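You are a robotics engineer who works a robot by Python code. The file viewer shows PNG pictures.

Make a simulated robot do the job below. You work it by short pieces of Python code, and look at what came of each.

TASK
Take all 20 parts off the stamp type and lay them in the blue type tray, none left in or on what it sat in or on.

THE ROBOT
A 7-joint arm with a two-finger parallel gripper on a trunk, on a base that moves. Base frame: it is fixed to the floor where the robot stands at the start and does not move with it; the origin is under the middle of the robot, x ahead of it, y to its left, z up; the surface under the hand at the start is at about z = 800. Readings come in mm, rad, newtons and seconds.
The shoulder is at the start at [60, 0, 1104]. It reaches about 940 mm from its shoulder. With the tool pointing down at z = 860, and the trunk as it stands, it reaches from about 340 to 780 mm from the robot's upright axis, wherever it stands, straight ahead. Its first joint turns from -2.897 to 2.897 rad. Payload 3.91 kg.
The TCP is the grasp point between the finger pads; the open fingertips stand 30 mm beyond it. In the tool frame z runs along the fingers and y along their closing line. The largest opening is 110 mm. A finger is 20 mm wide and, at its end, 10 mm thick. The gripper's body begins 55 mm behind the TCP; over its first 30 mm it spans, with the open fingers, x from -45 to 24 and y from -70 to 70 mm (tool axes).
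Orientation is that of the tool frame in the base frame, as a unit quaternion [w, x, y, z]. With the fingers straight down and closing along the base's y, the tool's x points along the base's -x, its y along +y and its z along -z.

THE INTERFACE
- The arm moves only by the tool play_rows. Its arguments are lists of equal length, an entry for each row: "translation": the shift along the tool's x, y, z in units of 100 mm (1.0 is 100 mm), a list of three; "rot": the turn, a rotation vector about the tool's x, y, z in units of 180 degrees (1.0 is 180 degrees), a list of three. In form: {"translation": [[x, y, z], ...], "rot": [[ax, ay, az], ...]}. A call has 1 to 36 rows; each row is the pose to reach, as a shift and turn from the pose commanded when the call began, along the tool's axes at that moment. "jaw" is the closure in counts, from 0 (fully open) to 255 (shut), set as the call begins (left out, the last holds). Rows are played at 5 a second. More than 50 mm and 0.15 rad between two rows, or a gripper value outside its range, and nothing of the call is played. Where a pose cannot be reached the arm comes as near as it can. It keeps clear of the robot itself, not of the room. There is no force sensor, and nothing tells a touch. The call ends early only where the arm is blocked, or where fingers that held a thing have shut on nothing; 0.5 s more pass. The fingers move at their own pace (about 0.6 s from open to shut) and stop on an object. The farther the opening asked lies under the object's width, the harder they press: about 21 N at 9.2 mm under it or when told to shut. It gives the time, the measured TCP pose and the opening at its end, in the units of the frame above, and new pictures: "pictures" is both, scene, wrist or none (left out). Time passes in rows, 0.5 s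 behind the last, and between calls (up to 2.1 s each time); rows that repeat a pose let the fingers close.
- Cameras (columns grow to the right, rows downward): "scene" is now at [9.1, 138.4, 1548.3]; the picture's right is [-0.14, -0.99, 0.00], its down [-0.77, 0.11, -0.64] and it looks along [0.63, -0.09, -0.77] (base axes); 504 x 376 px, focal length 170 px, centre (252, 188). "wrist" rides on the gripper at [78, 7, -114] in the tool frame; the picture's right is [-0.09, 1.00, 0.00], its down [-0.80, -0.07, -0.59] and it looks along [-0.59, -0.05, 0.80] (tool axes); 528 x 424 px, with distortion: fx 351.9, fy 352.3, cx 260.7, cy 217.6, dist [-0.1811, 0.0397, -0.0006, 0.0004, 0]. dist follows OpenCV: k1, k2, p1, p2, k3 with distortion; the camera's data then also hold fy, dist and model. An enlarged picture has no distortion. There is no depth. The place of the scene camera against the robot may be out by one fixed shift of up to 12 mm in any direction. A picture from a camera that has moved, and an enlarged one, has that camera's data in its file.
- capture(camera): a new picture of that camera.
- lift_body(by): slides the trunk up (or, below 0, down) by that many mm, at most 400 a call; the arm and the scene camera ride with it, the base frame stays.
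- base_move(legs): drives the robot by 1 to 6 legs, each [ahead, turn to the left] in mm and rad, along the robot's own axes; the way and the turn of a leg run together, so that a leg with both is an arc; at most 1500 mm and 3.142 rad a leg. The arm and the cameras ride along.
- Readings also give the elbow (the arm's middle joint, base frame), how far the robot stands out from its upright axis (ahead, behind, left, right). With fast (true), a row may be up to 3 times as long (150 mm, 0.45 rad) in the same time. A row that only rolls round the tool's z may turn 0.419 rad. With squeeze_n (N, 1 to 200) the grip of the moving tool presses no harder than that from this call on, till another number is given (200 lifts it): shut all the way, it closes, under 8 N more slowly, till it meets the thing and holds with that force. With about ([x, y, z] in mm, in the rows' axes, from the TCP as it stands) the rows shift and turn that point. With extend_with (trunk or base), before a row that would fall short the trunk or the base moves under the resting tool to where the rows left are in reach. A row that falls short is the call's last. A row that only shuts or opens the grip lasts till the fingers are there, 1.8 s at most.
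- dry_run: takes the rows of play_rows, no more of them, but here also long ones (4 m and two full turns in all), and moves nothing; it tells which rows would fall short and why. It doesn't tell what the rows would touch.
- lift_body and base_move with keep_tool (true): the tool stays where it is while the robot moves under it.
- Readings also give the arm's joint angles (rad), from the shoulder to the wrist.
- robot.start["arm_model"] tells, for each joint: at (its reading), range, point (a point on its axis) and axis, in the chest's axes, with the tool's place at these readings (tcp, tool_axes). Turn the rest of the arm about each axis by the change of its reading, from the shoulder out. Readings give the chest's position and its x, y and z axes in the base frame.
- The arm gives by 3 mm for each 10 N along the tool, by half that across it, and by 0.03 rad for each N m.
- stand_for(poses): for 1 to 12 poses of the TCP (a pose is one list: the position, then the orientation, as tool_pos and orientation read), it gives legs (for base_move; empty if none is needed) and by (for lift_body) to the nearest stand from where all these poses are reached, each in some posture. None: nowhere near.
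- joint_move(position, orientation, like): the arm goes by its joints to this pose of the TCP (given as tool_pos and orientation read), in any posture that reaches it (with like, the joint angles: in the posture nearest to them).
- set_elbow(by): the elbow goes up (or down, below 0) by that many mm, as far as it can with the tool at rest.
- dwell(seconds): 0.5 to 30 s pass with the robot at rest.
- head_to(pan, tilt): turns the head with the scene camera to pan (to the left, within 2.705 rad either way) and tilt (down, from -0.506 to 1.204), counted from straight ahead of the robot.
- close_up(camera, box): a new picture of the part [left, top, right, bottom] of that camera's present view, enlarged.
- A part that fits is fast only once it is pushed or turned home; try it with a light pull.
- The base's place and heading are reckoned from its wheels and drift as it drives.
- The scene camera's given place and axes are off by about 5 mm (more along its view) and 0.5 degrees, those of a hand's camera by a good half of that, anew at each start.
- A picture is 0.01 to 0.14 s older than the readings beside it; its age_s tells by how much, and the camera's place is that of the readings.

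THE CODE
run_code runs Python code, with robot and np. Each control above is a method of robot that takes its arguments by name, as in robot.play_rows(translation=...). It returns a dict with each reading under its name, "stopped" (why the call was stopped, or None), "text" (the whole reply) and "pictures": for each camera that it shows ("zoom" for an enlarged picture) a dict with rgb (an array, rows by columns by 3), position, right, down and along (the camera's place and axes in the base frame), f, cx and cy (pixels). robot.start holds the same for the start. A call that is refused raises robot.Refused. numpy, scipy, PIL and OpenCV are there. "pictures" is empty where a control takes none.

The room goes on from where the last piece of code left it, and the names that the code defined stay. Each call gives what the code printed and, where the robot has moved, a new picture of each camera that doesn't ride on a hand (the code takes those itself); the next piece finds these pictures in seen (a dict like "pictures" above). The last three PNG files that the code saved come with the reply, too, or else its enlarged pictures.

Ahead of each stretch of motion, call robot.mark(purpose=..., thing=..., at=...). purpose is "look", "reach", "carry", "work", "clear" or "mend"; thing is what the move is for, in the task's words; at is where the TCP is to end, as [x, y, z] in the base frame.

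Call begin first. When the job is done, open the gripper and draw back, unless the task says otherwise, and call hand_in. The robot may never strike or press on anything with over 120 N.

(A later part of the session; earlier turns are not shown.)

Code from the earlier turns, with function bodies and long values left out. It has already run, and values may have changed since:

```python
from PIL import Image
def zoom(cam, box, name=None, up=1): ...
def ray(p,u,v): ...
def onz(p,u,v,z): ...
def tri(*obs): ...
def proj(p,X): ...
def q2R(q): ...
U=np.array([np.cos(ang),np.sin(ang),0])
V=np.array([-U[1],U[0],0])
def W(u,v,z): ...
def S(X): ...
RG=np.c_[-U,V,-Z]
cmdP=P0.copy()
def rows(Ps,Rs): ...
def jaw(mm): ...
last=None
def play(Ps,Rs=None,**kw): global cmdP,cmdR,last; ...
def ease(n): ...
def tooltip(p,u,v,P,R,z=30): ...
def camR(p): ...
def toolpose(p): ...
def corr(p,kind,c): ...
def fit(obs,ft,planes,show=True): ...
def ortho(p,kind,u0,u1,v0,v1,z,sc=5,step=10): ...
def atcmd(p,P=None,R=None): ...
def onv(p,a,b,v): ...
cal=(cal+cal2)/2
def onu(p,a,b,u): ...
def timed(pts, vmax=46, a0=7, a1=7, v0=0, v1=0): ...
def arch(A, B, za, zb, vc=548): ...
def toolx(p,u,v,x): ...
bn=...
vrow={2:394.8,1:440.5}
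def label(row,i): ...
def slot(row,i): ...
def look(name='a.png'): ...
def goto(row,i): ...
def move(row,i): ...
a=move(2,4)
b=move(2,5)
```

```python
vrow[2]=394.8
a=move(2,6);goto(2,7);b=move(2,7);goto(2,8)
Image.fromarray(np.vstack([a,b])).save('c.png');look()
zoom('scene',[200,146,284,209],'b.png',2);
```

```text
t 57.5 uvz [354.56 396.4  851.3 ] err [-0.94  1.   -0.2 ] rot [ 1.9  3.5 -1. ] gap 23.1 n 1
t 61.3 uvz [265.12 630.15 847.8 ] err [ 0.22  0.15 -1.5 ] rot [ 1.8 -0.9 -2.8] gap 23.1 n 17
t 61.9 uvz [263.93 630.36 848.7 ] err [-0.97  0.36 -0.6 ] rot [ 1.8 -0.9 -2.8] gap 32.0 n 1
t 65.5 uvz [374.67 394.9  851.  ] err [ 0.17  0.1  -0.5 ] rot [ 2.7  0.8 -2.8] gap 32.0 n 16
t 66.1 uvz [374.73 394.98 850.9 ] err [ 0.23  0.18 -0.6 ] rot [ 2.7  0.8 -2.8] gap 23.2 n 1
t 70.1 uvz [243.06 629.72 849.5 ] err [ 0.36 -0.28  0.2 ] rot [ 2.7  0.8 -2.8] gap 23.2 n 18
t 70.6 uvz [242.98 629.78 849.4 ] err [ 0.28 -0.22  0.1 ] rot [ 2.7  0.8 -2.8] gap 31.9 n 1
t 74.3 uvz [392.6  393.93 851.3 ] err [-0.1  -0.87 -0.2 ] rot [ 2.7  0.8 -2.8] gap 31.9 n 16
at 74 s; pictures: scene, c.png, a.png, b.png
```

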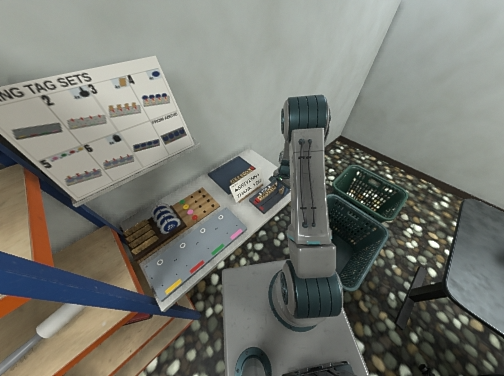

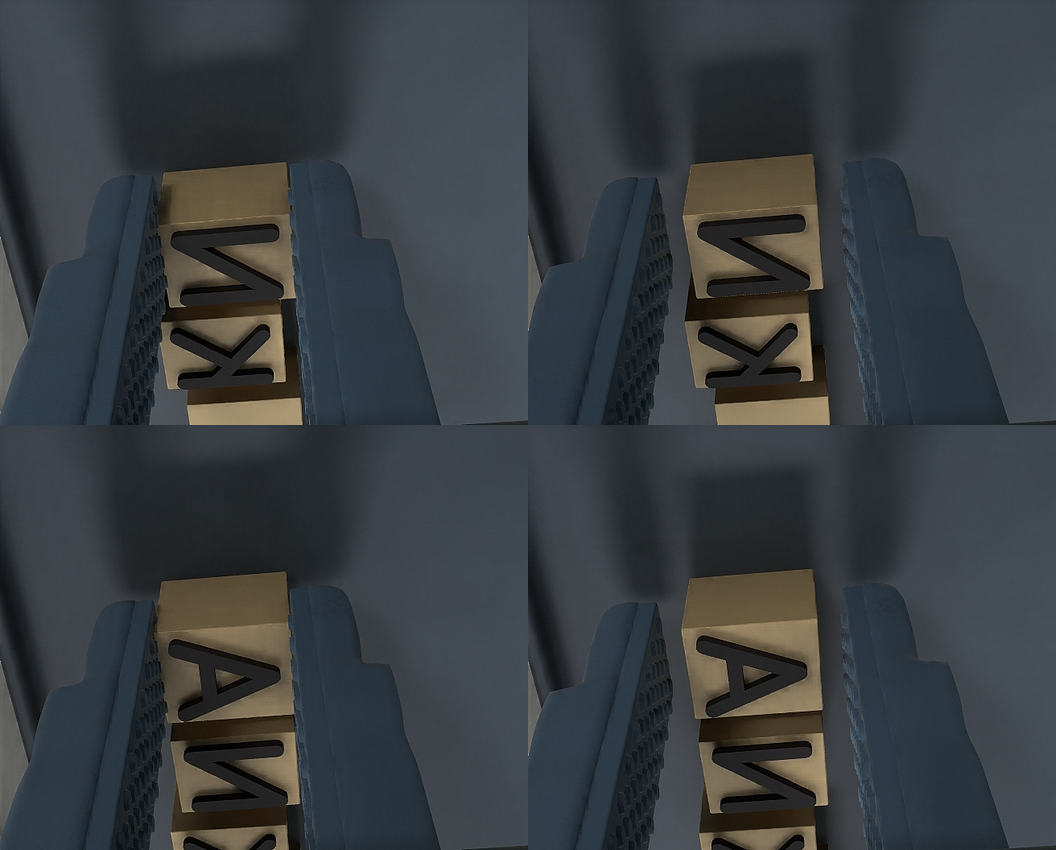

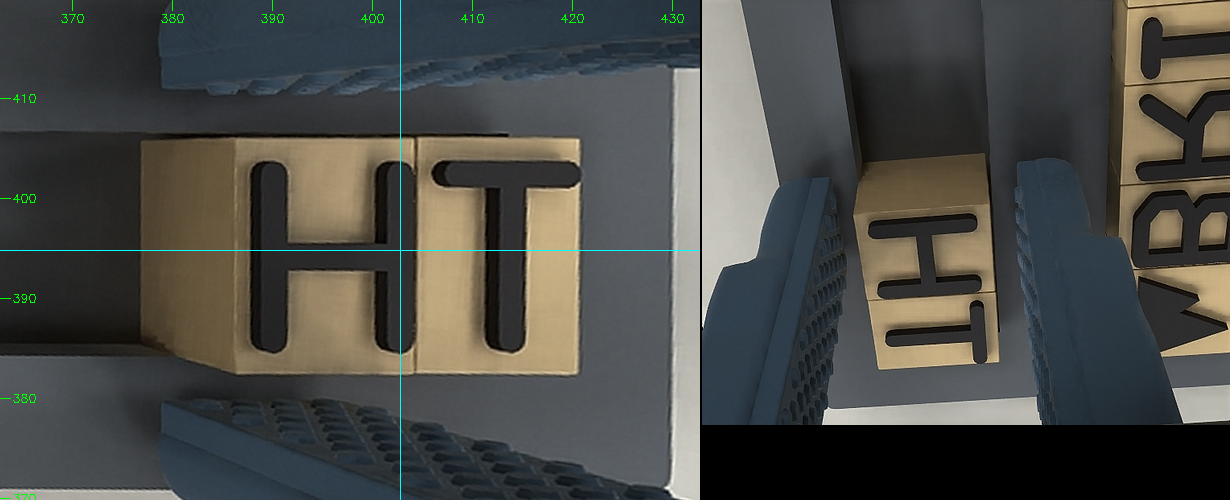

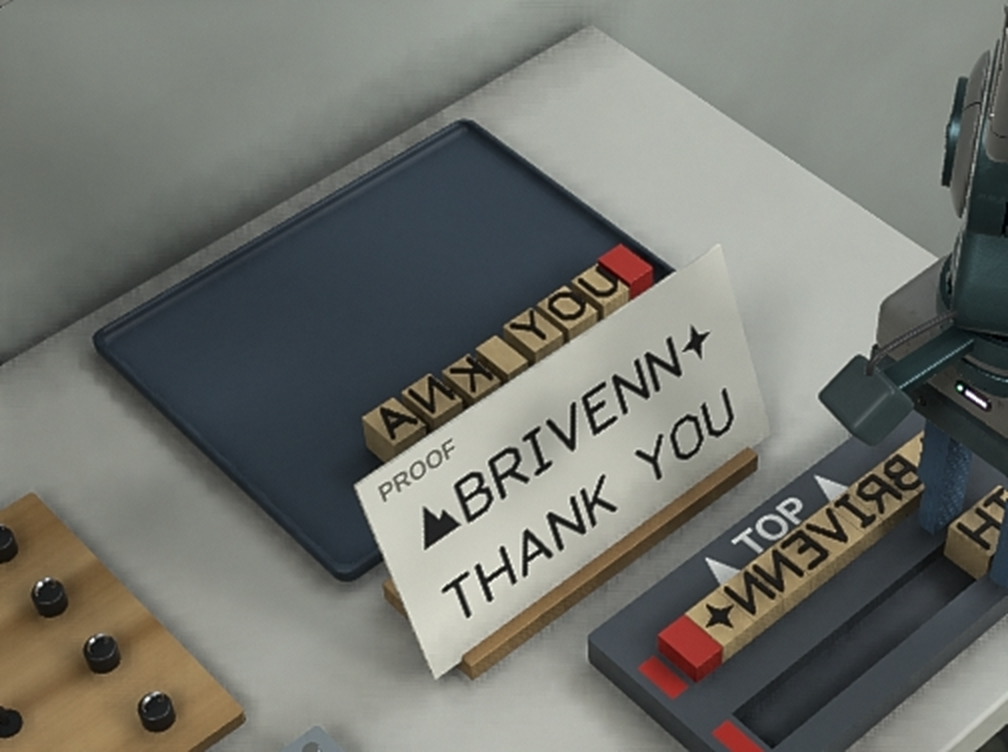

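```python
def move(row,i,du=0,dv=0):
    r=play([cmdP+du*U+dv*V],jaw=255)
    assert 20<r['finger_gap']<26,r['text']
    B=slot(row,i)
    robot.mark(purpose='carry',thing=label(row,i)+' to the blue type tray',at=W(*B).tolist())
    r=play(timed(arch(S(cmdP),B,885,900),a0=6,a1=7))
    assert not r['stopped'] and r['finger_gap']>20
    a=zoom('wrist',[170,90,370,250])
    robot.mark(purpose='clear',thing=label(row,i),at=W(*B).tolist())
    r=play([cmdP],jaw=jaw(32))
    b=zoom('wrist',[170,90,370,250])
    return np.hstack([a['rgb'],b['rgb']])
vrow[2]=394.4;ZP=849.1;bn[2][10]=420.6
a=move(2,8,-0.9,-0.5);goto(2,9);b=move(2,9)
goto(1,0)
Image.fromarray(np.vstack([a,b])).save('c.png');look()
zoom('scene',[200,146,284,209],'b.png',2)
Ps=timed(arch(S(cmdP),slot(1,0),885,900),a0=6,a1=7)
print(robot.dry_run(**rows(Ps,[RG]*len(Ps)))['text']);print(S(np.array(Ps)))
```

```text
t 75.0 uvz [391.64 394.47 849.8 ] err [-0.16  0.17 -1.7 ] rot [ 2.7  0.8 -2.8] gap 23.2 n 1
t 79.1 uvz [218.33 630.53 848.4 ] err [-0.97  0.53 -0.7 ] rot [ 2.7  0.8 -2.8] gap 23.2 n 18
t 79.7 uvz [218.22 630.72 848.8 ] err [-1.08  0.72 -0.3 ] rot [ 2.7  0.8 -2.8] gap 31.9 n 1
t 83.5 uvz [408.2  394.33 852.3 ] err [-0.4  -0.07  0.8 ] rot [ 2.7  0.8 -2.8] gap 31.9 n 17
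t 84.1 uvz [408.21 394.69 851.9 ] err [-0.39  0.29  0.4 ] rot [ 2.7  0.8 -2.8] gap 23.1 n 1
t 88.4 uvz [197.7  629.35 849.5 ] err [ 1.   -0.65  0.4 ] rot [ 2.7  0.8 -2.8] gap 23.1 n 18
t 89.0 uvz [197.68 629.49 849.3 ] err [ 0.98 -0.51  0.2 ] rot [ 2.7  0.8 -2.8] gap 32.2 n 1
t 92.5 uvz [251.6  439.51 850.5 ] err [-0.4  -0.99 -1.  ] rot [ 2.7  0.8 -2.8] gap 32.2 n 15
every row is in reach
[[252.   440.5  854.72]
 [252.   440.5  863.37]
 [252.   440.5  877.45]
 [252.17 440.79 896.96]
 [253.94 443.78 921.65]
 [259.99 454.04 949.43]
 [273.67 477.21 972.53]
 [293.7  511.15 984.2 ]
 [315.9  548.76 987.  ]
 [338.13 586.43 985.24]
 [360.05 623.57 977.91]
 [378.92 655.53 959.67]
 [388.8  672.27 930.62]
 [390.99 675.98 901.98]
 [391.   676.   879.24]
 [391.   676.   862.86]
 [391.   676.   852.82]
 [391.   676.   849.1 ]]
at 93 s; pictures: scene, c.png, a.png, b.png
```

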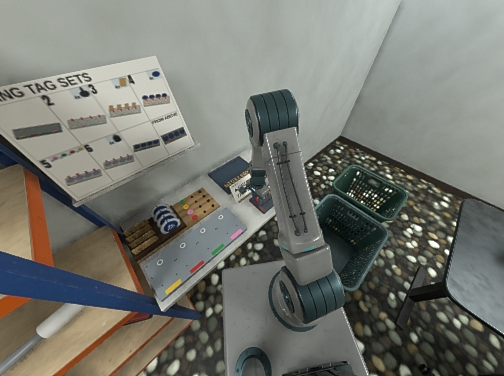

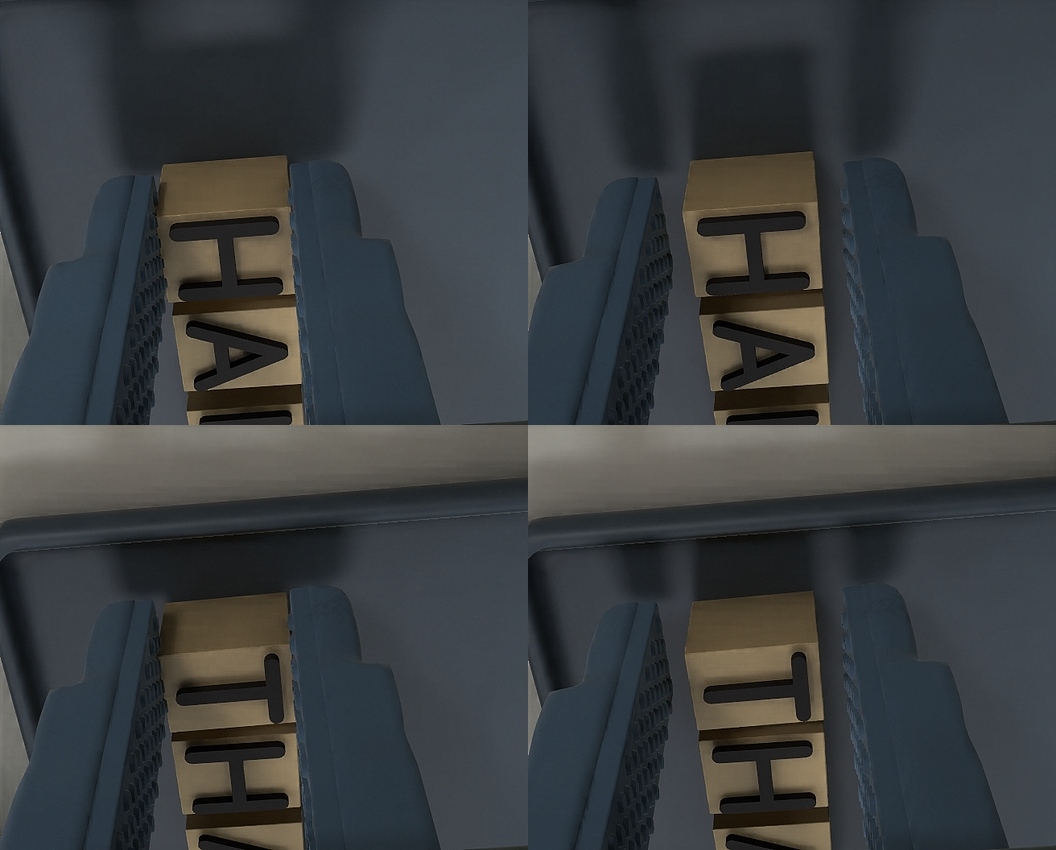

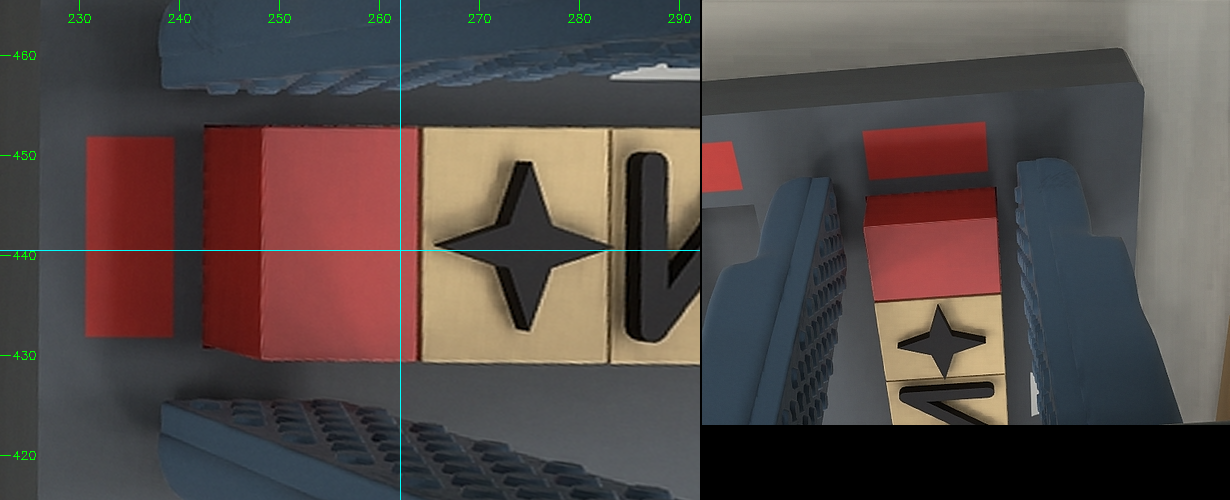

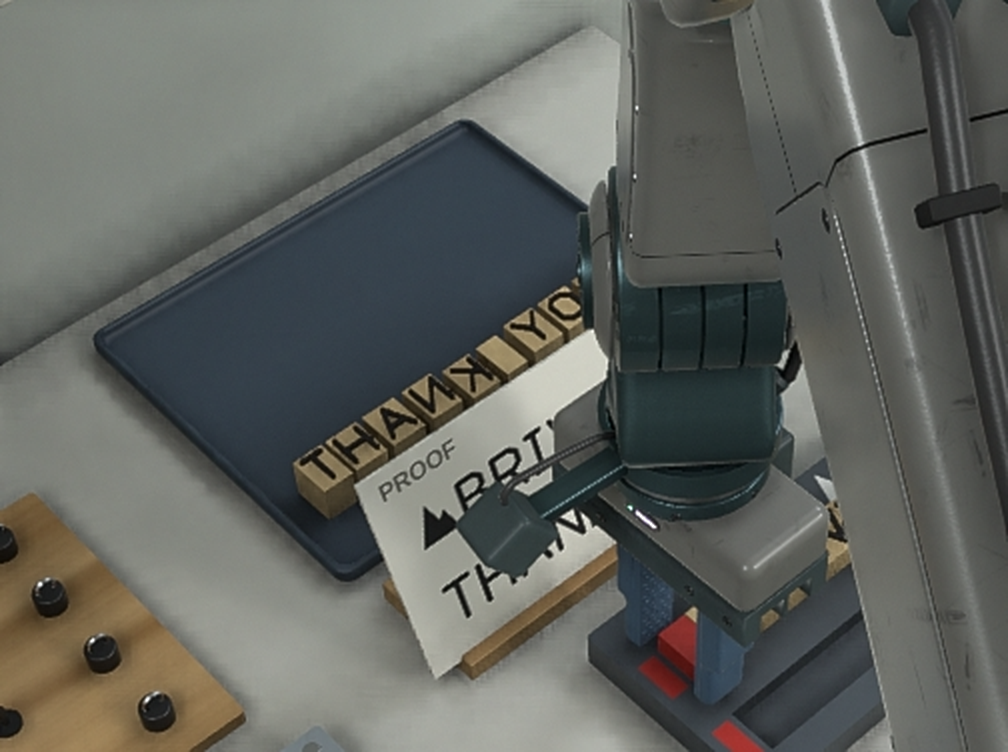

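```python
vrow[1]=440.9
a=move(1,0,-0.3,0.4);print(last['text']);goto(1,1)
Image.fromarray(a).save('c.png');look()
zoom('scene',[200,146,284,209],'b.png',2);
```

```text
t 93.1 uvz [251.58 440.01 850.5 ] err [-0.12 -0.89 -1.  ] rot [ 2.7  0.8 -2.8] gap 22.8 n 1
t 97.0 uvz [390.9  676.67 846.5 ] err [-0.1   0.67 -2.6 ] rot [ 2.7  0.8 -2.8] gap 22.8 n 18
t 97.8 uvz [390.93 676.9  846.2 ] err [-0.07  0.9  -2.9 ] rot [ 2.7  0.8 -2.8] gap 32.0 n 1
time_s: 97.8
tool_pos: [779.1, 63.4, 846.2]
orientation: [-0.001, 0.463, 0.886, -0.001]
finger_gap: 32.0
joint angles: [-0.131, 1.384, -0.171, 0.545, 0.178, 1.223, 1.0]
elbow: [437.1, 42.0, 1138.3]
joints allow a turn about the tool's z of: [2.094, -4.189]
trunk travel left (down, up): [-549.0, 61.0]
robot x, y, heading: [0.1, 1.6, -0.002]
stands out: [839.0, 258.0, 258.0, 258.0]
chest position: [-0.5, 0.1, 1104.3]
chest axes: [[1.0, 0.0, -0.0001], [0.0, 1.0, -0.0001], [0.0001, 0.0001, 1.0]]
head pan, tilt: [-0.136, 0.883]
t 101.5 uvz [271.07 440.76 852.3 ] err [ 0.47 -0.14  0.8 ] rot [ 2.7  0.8 -2.8] gap 32.0 n 16
at 102 s; pictures: scene, c.png, a.png, b.png
```

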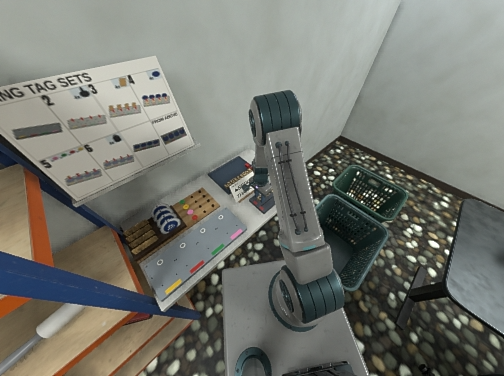

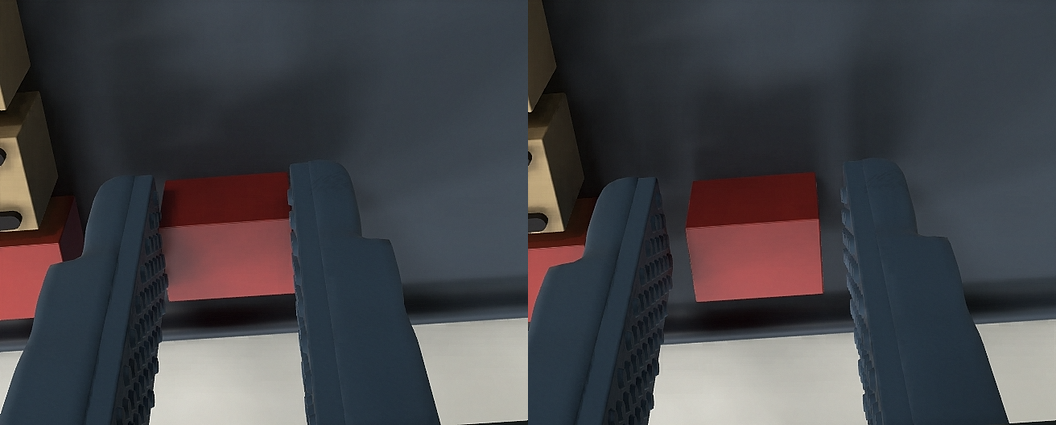

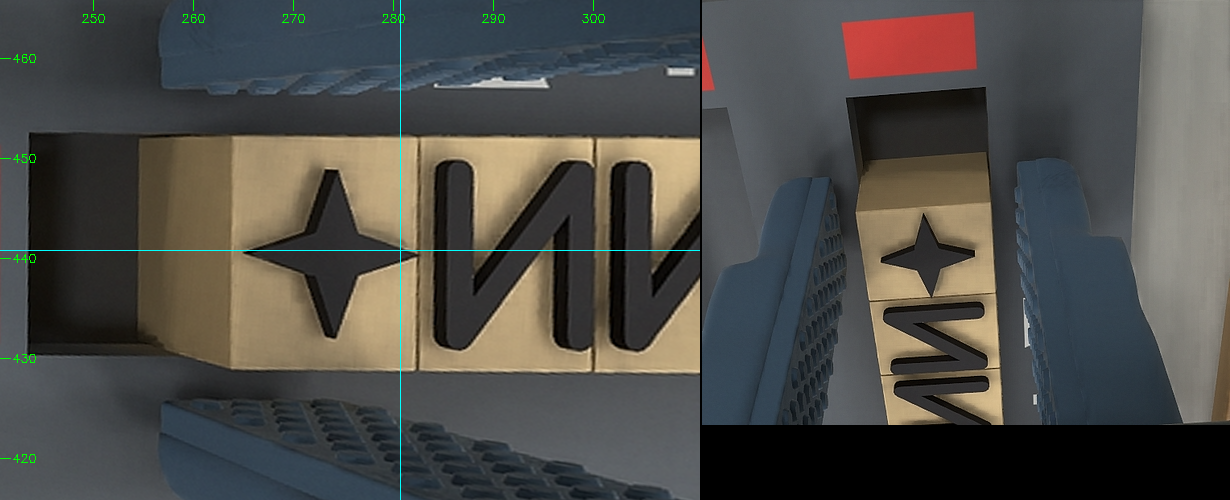

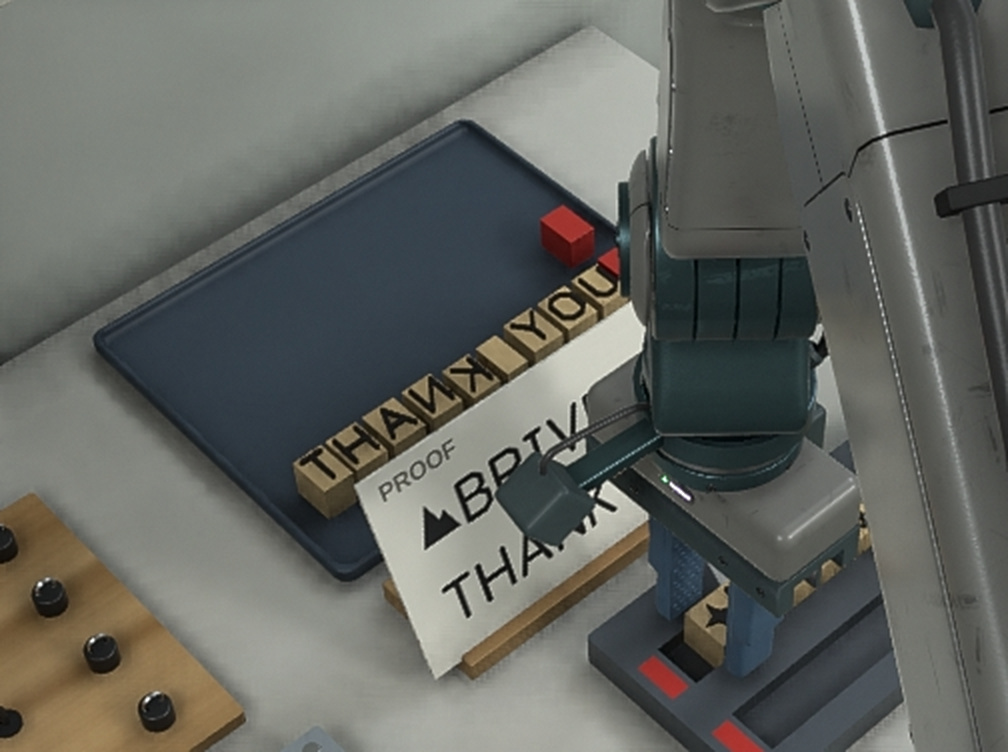

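```python
vrow[1]=440.6
for k in range(2,11): bn[1][k]-=0.6
a=move(1,1,-0.6,-0.3);goto(1,2);b=move(1,2);goto(1,3)
Image.fromarray(np.vstack([a,b])).save('c.png');look()
zoom('scene',[200,146,284,209],'b.png',2);
```

```text
t 102.1 uvz [270.83 441.29 852.3 ] err [0.83 0.69 0.8 ] rot [ 2.7  0.8 -2.8] gap 23.1 n 1
t 105.9 uvz [371.33 677.56 849.  ] err [ 0.73  1.56 -0.1 ] rot [ 2.7  0.8 -2.8] gap 23.1 n 17
t 106.4 uvz [371.31 677.7  849.3 ] err [0.71 1.7  0.2 ] rot [ 2.7  0.8 -2.8] gap 32.1 n 1
t 109.8 uvz [288.17 440.   851.  ] err [ 0.17 -0.6  -0.5 ] rot [ 0.9  1.8 -2.8] gap 32.1 n 15
t 110.3 uvz [288.06 440.19 851.5 ] err [ 0.06 -0.41  0.  ] rot [ 0.9  1.8 -2.8] gap 23.0 n 1
t 114.1 uvz [348.91 676.78 847.9 ] err [ 0.71  0.78 -1.2 ] rot [ 0.9  1.8 -2.8] gap 23.0 n 17
t 114.7 uvz [348.94 677.   847.8 ] err [ 0.74  1.   -1.3 ] rot [ 0.9  1.8 -2.8] gap 32.2 n 1
t 118.0 uvz [306.11 441.33 850.6 ] err [ 0.21  0.73 -0.9 ] rot [ 0.9  1.8 -2.8] gap 32.2 n 15
at 118 s; pictures: scene, c.png, a.png, b.png
```

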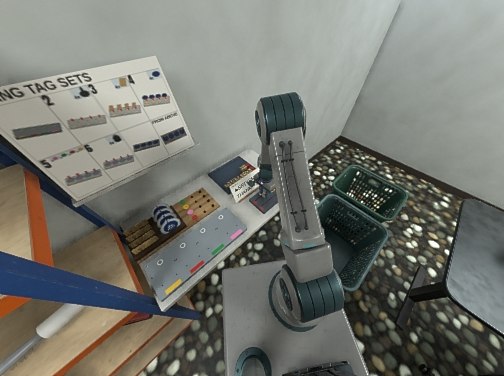

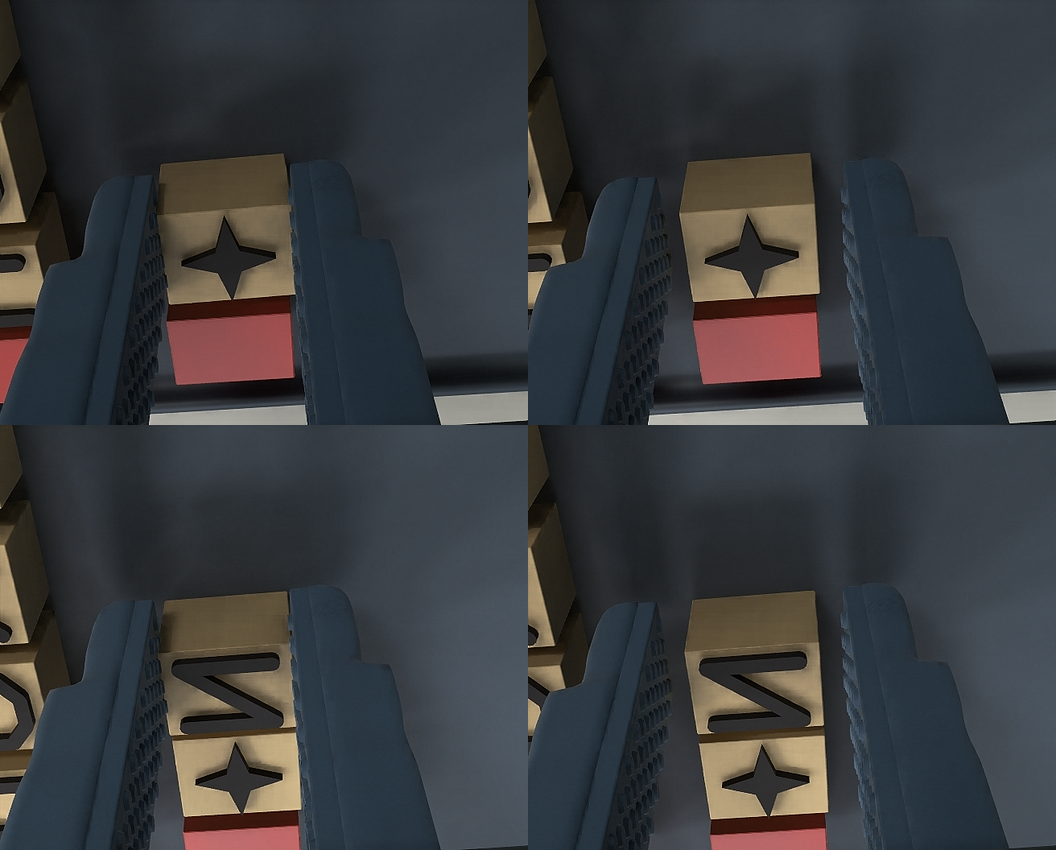

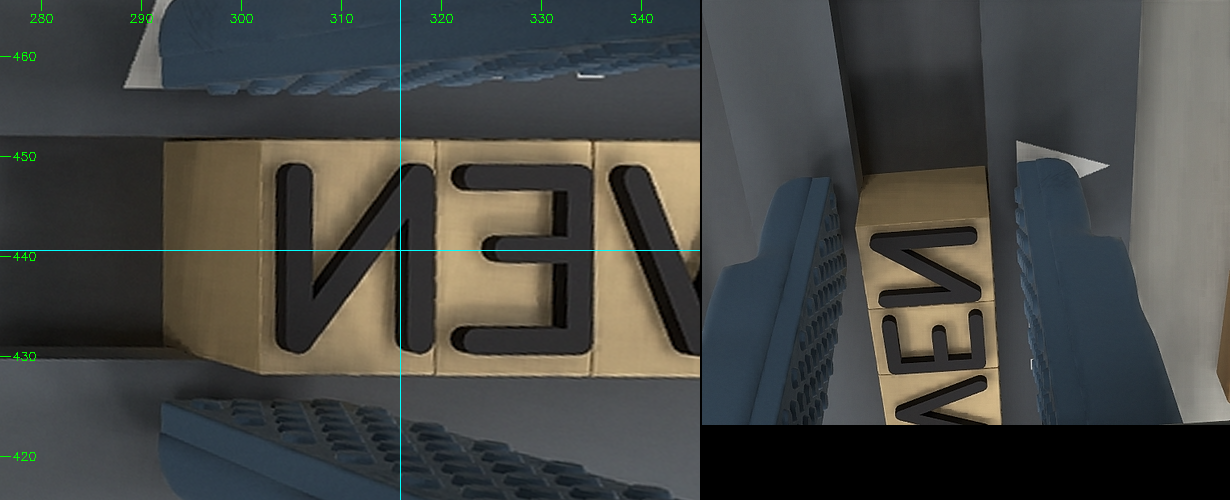

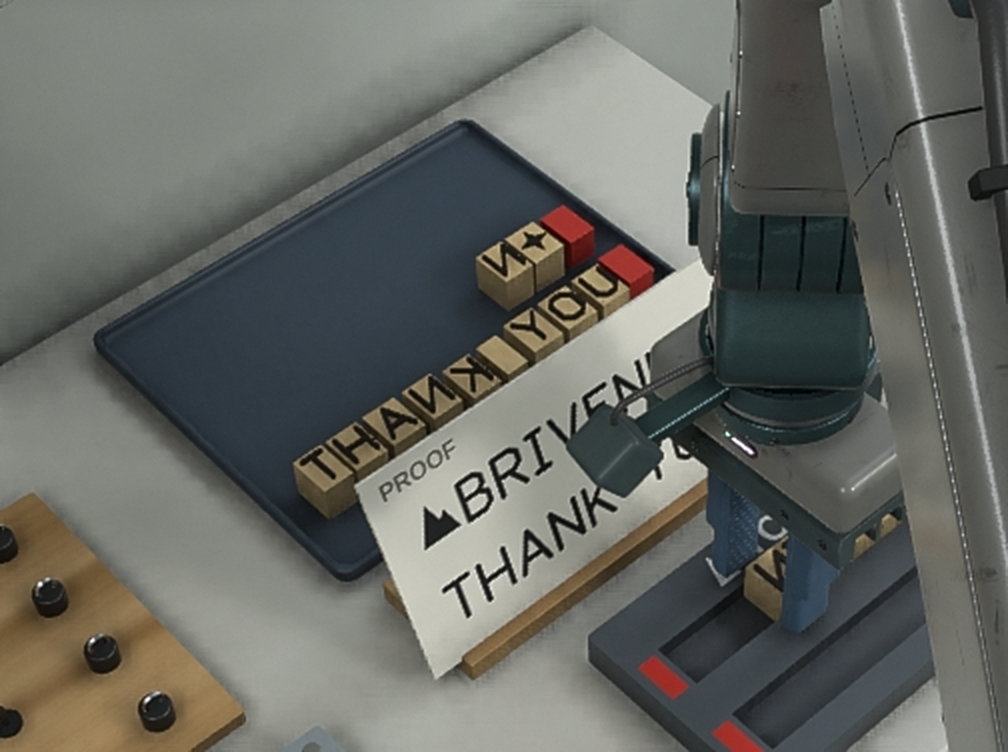

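```python
vrow[1]=440.2
for k in range(3,11): bn[1][k]+=0.6
a=move(1,3,0.5,-0.5);goto(1,4);b=move(1,4);goto(1,5);c=move(1,5);goto(1,6)
Image.fromarray(np.vstack([a,b,c])).save('c.png');look()
zoom('scene',[200,146,284,209],'b.png',2);
```

```text
t 118.6 uvz [307.16 440.73 850.2 ] err [ 0.76  0.63 -1.3 ] rot [ 0.9  1.8 -2.8] gap 23.1 n 1
t 122.4 uvz [325.35 676.65 848.2 ] err [ 0.15  0.65 -0.9 ] rot [ 0.9  1.8 -2.8] gap 23.1 n 17
t 123.0 uvz [325.19 676.76 848.3 ] err [-0.01  0.76 -0.8 ] rot [ 0.9  1.8 -2.8] gap 32.0 n 1
t 126.5 uvz [322.18 439.95 851.4 ] err [-0.32 -0.25 -0.1 ] rot [ 0.9  1.8 -2.8] gap 32.0 n 15
t 127.1 uvz [321.93 440.12 851.2 ] err [-0.57 -0.08 -0.3 ] rot [ 0.9  1.8 -2.8] gap 23.2 n 1
t 130.8 uvz [303.21 674.69 847.7 ] err [ 0.31 -1.31 -1.4 ] rot [ 2.7  0.8 -2.8] gap 23.2 n 17
t 131.4 uvz [303.35 674.72 847.9 ] err [ 0.45 -1.28 -1.2 ] rot [ 0.9  1.8 -2.8] gap 31.7 n 1
t 134.8 uvz [341.33 440.57 850.2 ] err [ 0.03  0.37 -1.3 ] rot [ 2.7  0.8 -2.8] gap 31.7 n 15
t 135.3 uvz [341.3  440.71 850.1 ] err [ 0.    0.51 -1.4 ] rot [ 2.7  0.8 -2.8] gap 23.1 n 1
t 139.1 uvz [281.67 676.94 848.9 ] err [-0.83  0.94 -0.2 ] rot [ 2.7  0.8 -2.8] gap 23.1 n 17
t 139.7 uvz [281.51 677.06 848.7 ] err [-0.99  1.06 -0.4 ] rot [ 2.7  0.8 -2.8] gap 32.4 n 1
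t 143.1 uvz [353.9  440.99 850.6 ] err [-0.1   0.79 -0.9 ] rot [ 2.7  0.8 -2.8] gap 32.4 n 15
at 143 s; pictures: scene, c.png, a.png, b.png
```

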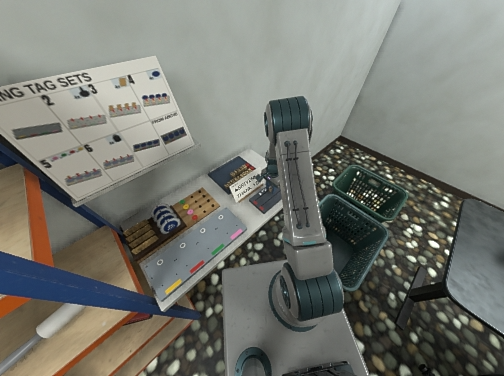

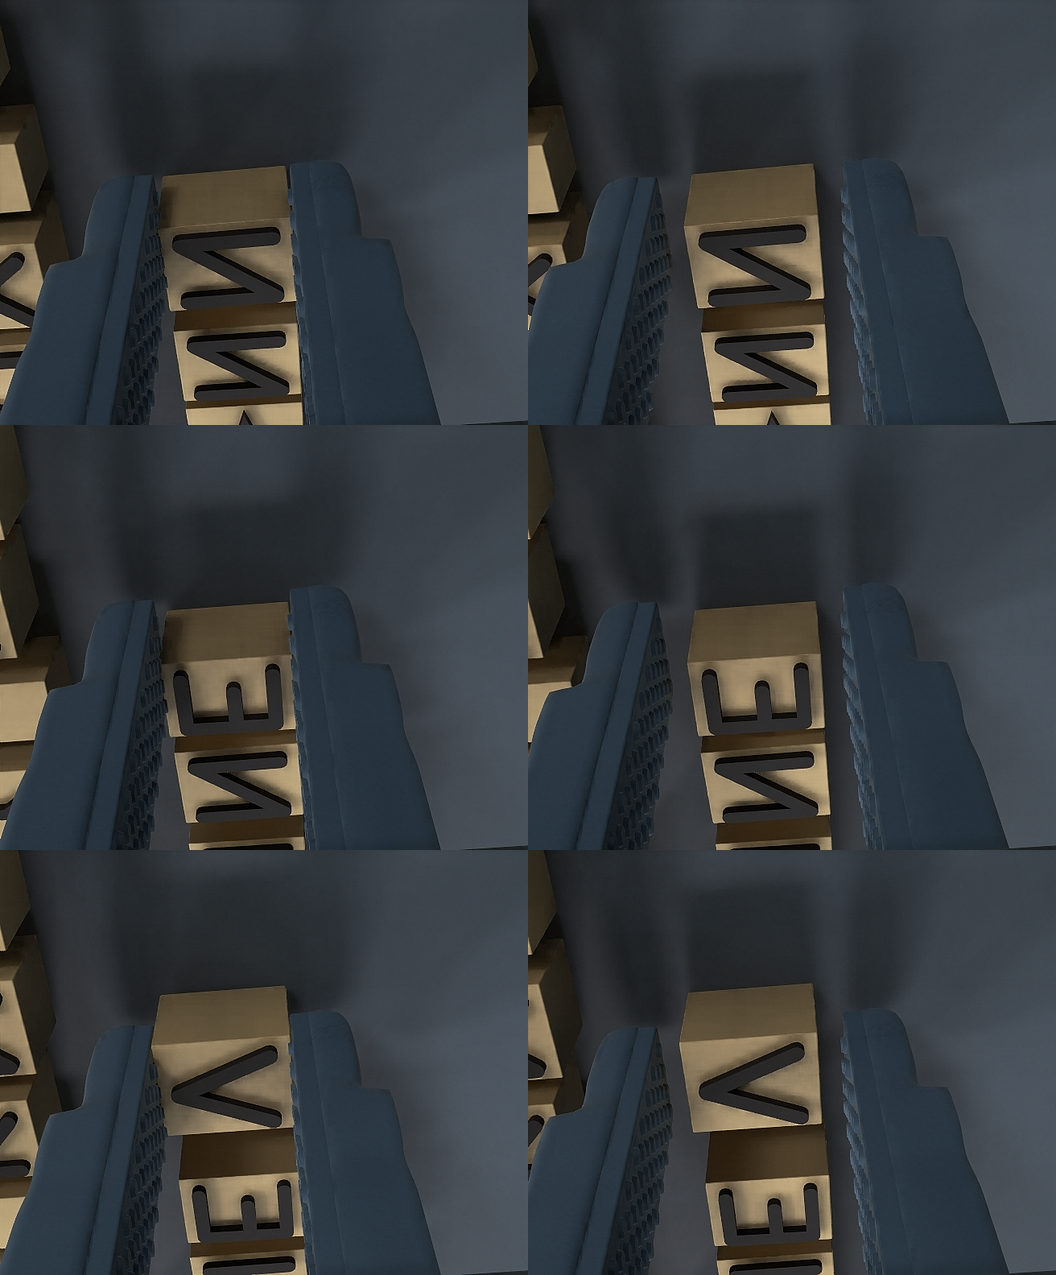

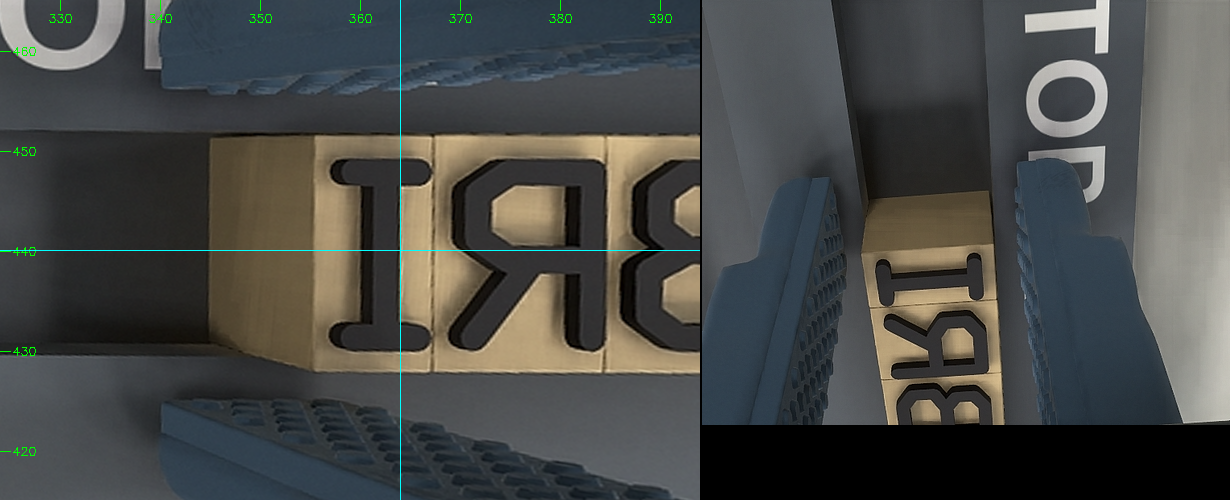

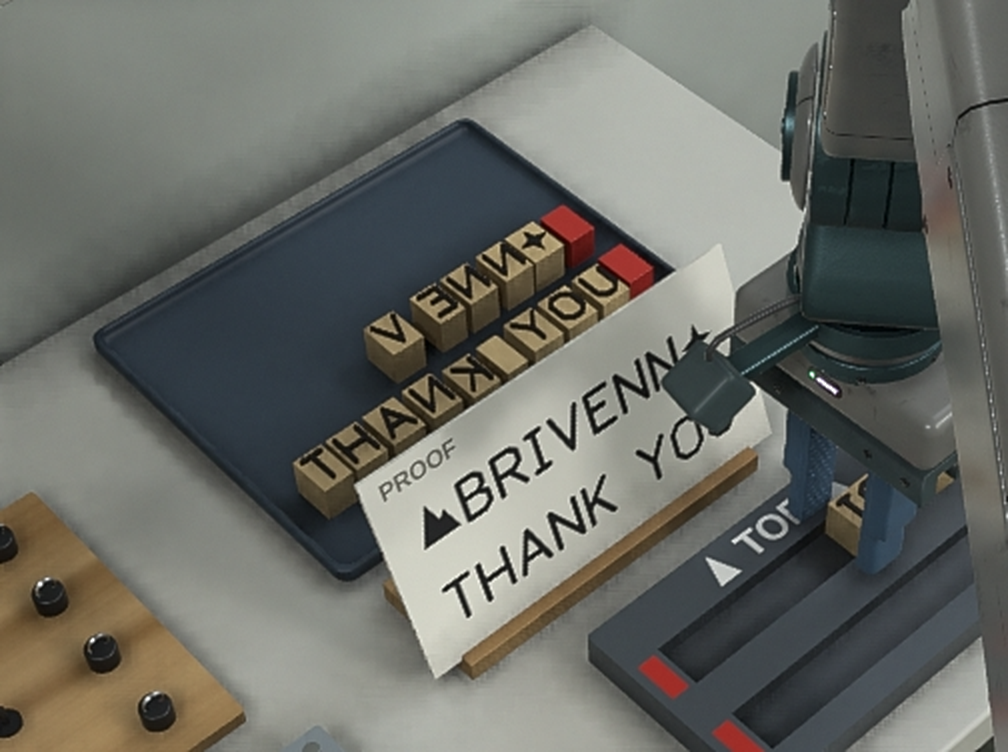

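```python
pz=zoom('wrist',[170,90,370,250])
q=corr(atcmd(pz,W(*slot(1,5)),RG),'w',cal)
print('V near edge',S(onz(q,152,191,826.7)),S(onz(q,288,183,826.7)),'far',S(onz(q,165,282,826.7)))
q=corr(atcmd(pz,W(*slot(2,9)),RG),'w',cal)
print('rim inner',[S(onz(q,230,110,z)) for z in (808,814)],'T near',S(onz(q,158,231,826.7)))
p=atcmd(zoom('wrist',[190,150,330,262]))
Image.fromarray(ortho(p,'w',340,440,415,465,829.7,sc=10)).save('a.png')
p=zoom('scene',[205,152,265,200])
Image.fromarray(ortho(p,'s',165,435,600,720,826.7,sc=4)).save('b.png')
```

```text
V near edge [271.95 664.43 826.7 ] [272.46 687.62 826.7 ] far [290.4  664.12 826.7 ]
rim inner [array([180.44, 632.14, 808.  ]), array([178.03, 632.43, 814.  ])] T near [193.95 618.35 826.7 ]
at 143 s; pictures: a.png, b.png
```

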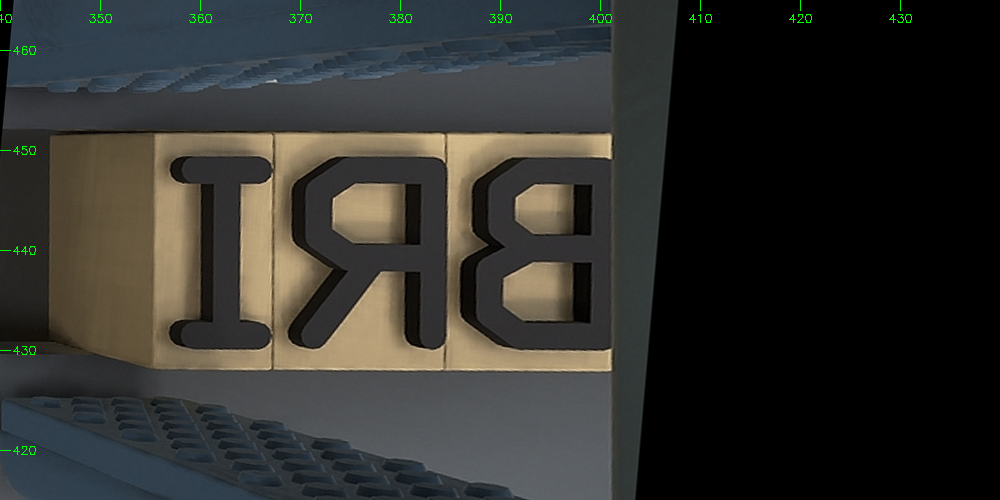

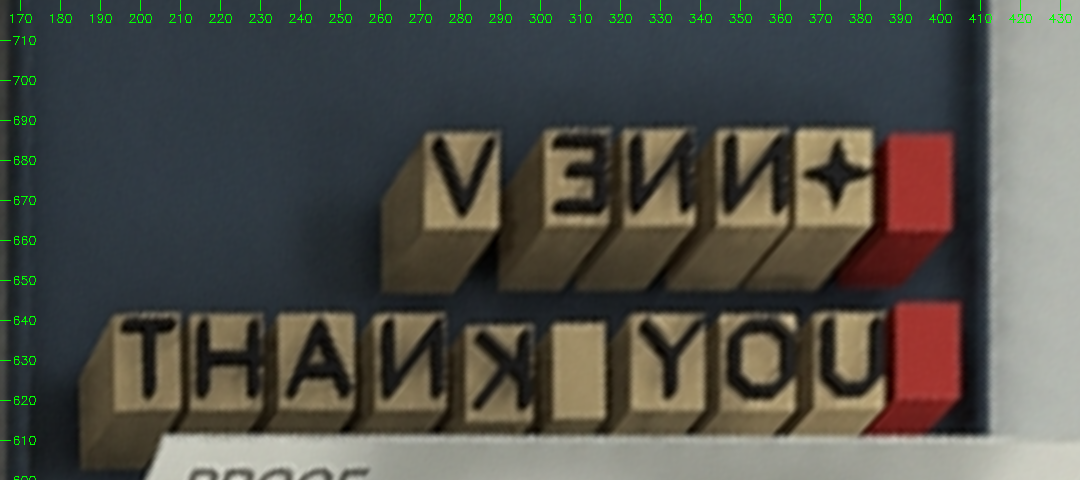

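```python
slots={6:254.2}
def slot(row,i): return (slots[i],676,ZP)
vrow[1]=439.9;bn[1][8:]=[384,401.3,420.2]
a=move(1,6,0,-0.3);goto(1,7)
Image.fromarray(a).save('c.png');look()
p=zoom('scene',[205,152,265,200])
Image.fromarray(ortho(p,'s',165,435,600,720,826.7,sc=4)).save('b.png')
```

```text
t 143.7 uvz [353.93 440.85 851.1 ] err [-0.07  0.95 -0.4 ] rot [ 2.7  0.8 -2.8] gap 23.0 n 1
t 147.4 uvz [254.52 677.24 849.3 ] err [0.32 1.24 0.2 ] rot [ 3.6  2.6 -1. ] gap 23.0 n 17
t 148.0 uvz [254.49 677.38 849.3 ] err [0.29 1.38 0.2 ] rot [ 5.4  1.7 -5.5] gap 32.1 n 1
t 151.5 uvz [370.72 441.4  852.3 ] err [-1.28  1.5   0.8 ] rot [ 5.4  1.7 -5.5] gap 32.1 n 16
at 152 s; pictures: scene, c.png, a.png, b.png
```

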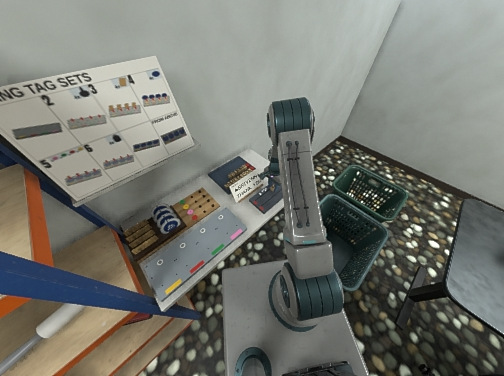

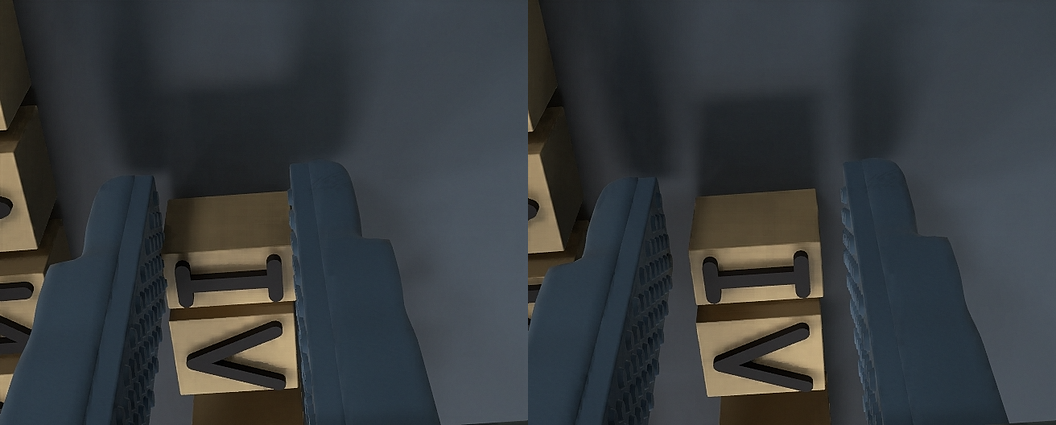

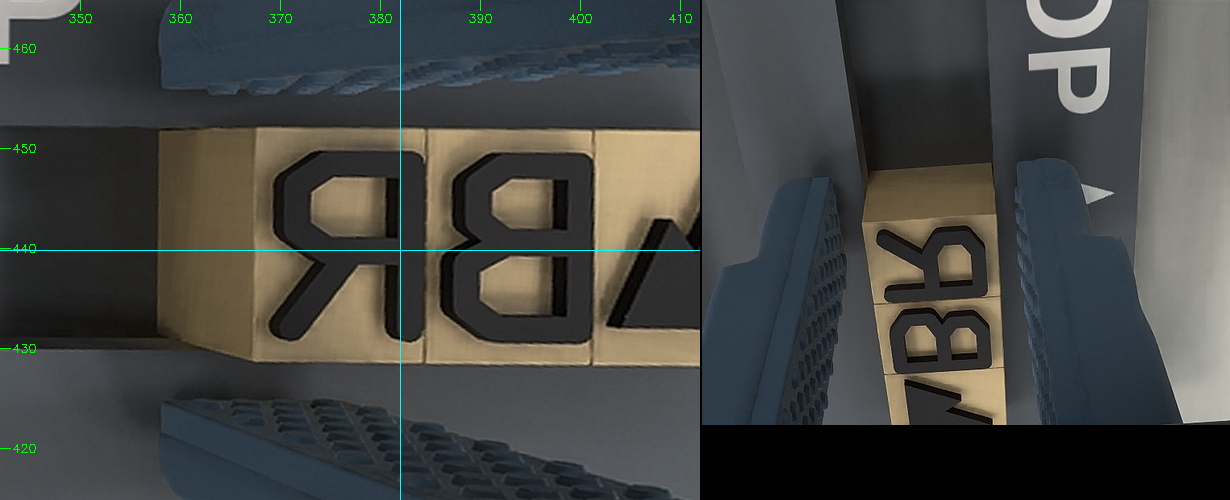

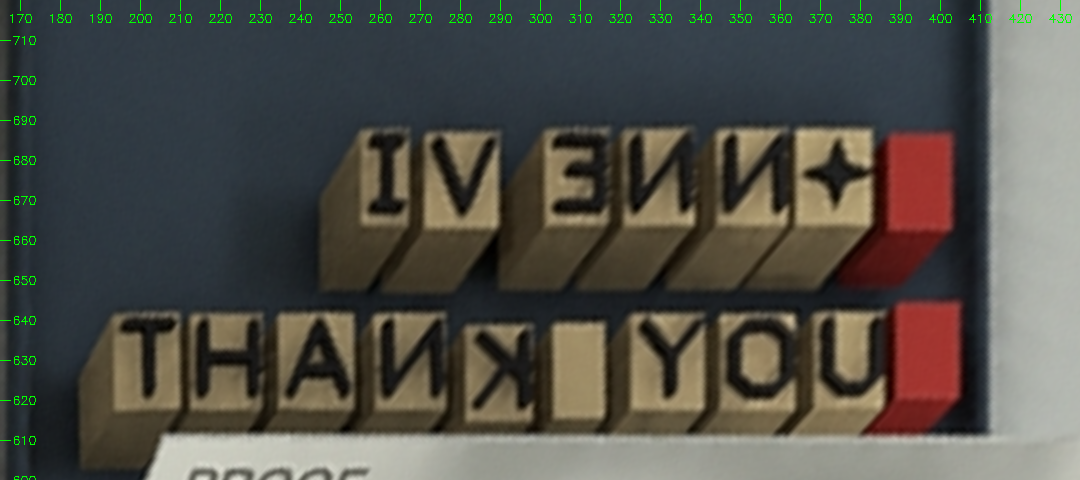

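```python
slots[7]=238.4;vrow[1]=440.1;bn[1][9]=400.9
a=move(1,7,0,0.3);goto(1,8)
Image.fromarray(a).save('c.png');look()
p=zoom('scene',[205,152,265,200])
Image.fromarray(ortho(p,'s',165,435,600,720,826.7,sc=4)).save('b.png')
```

```text
t 152.1 uvz [370.88 441.29 852.4 ] err [-1.12  1.09  0.9 ] rot [ 3.6  2.6 -5.5] gap 23.3 n 1
t 156.1 uvz [239.54 675.44 848.3 ] err [ 1.14 -0.56 -0.8 ] rot [ 3.6  2.6 -2.8] gap 23.3 n 18
t 156.6 uvz [239.43 675.63 848.4 ] err [ 1.03 -0.37 -0.7 ] rot [ 3.6  2.6 -2.8] gap 32.0 n 1
t 160.3 uvz [388.45 440.32 851.2 ] err [-0.45  0.22 -0.3 ] rot [ 3.6  2.6 -2.8] gap 32.0 n 16
at 160 s; pictures: scene, c.png, a.png, b.png
```

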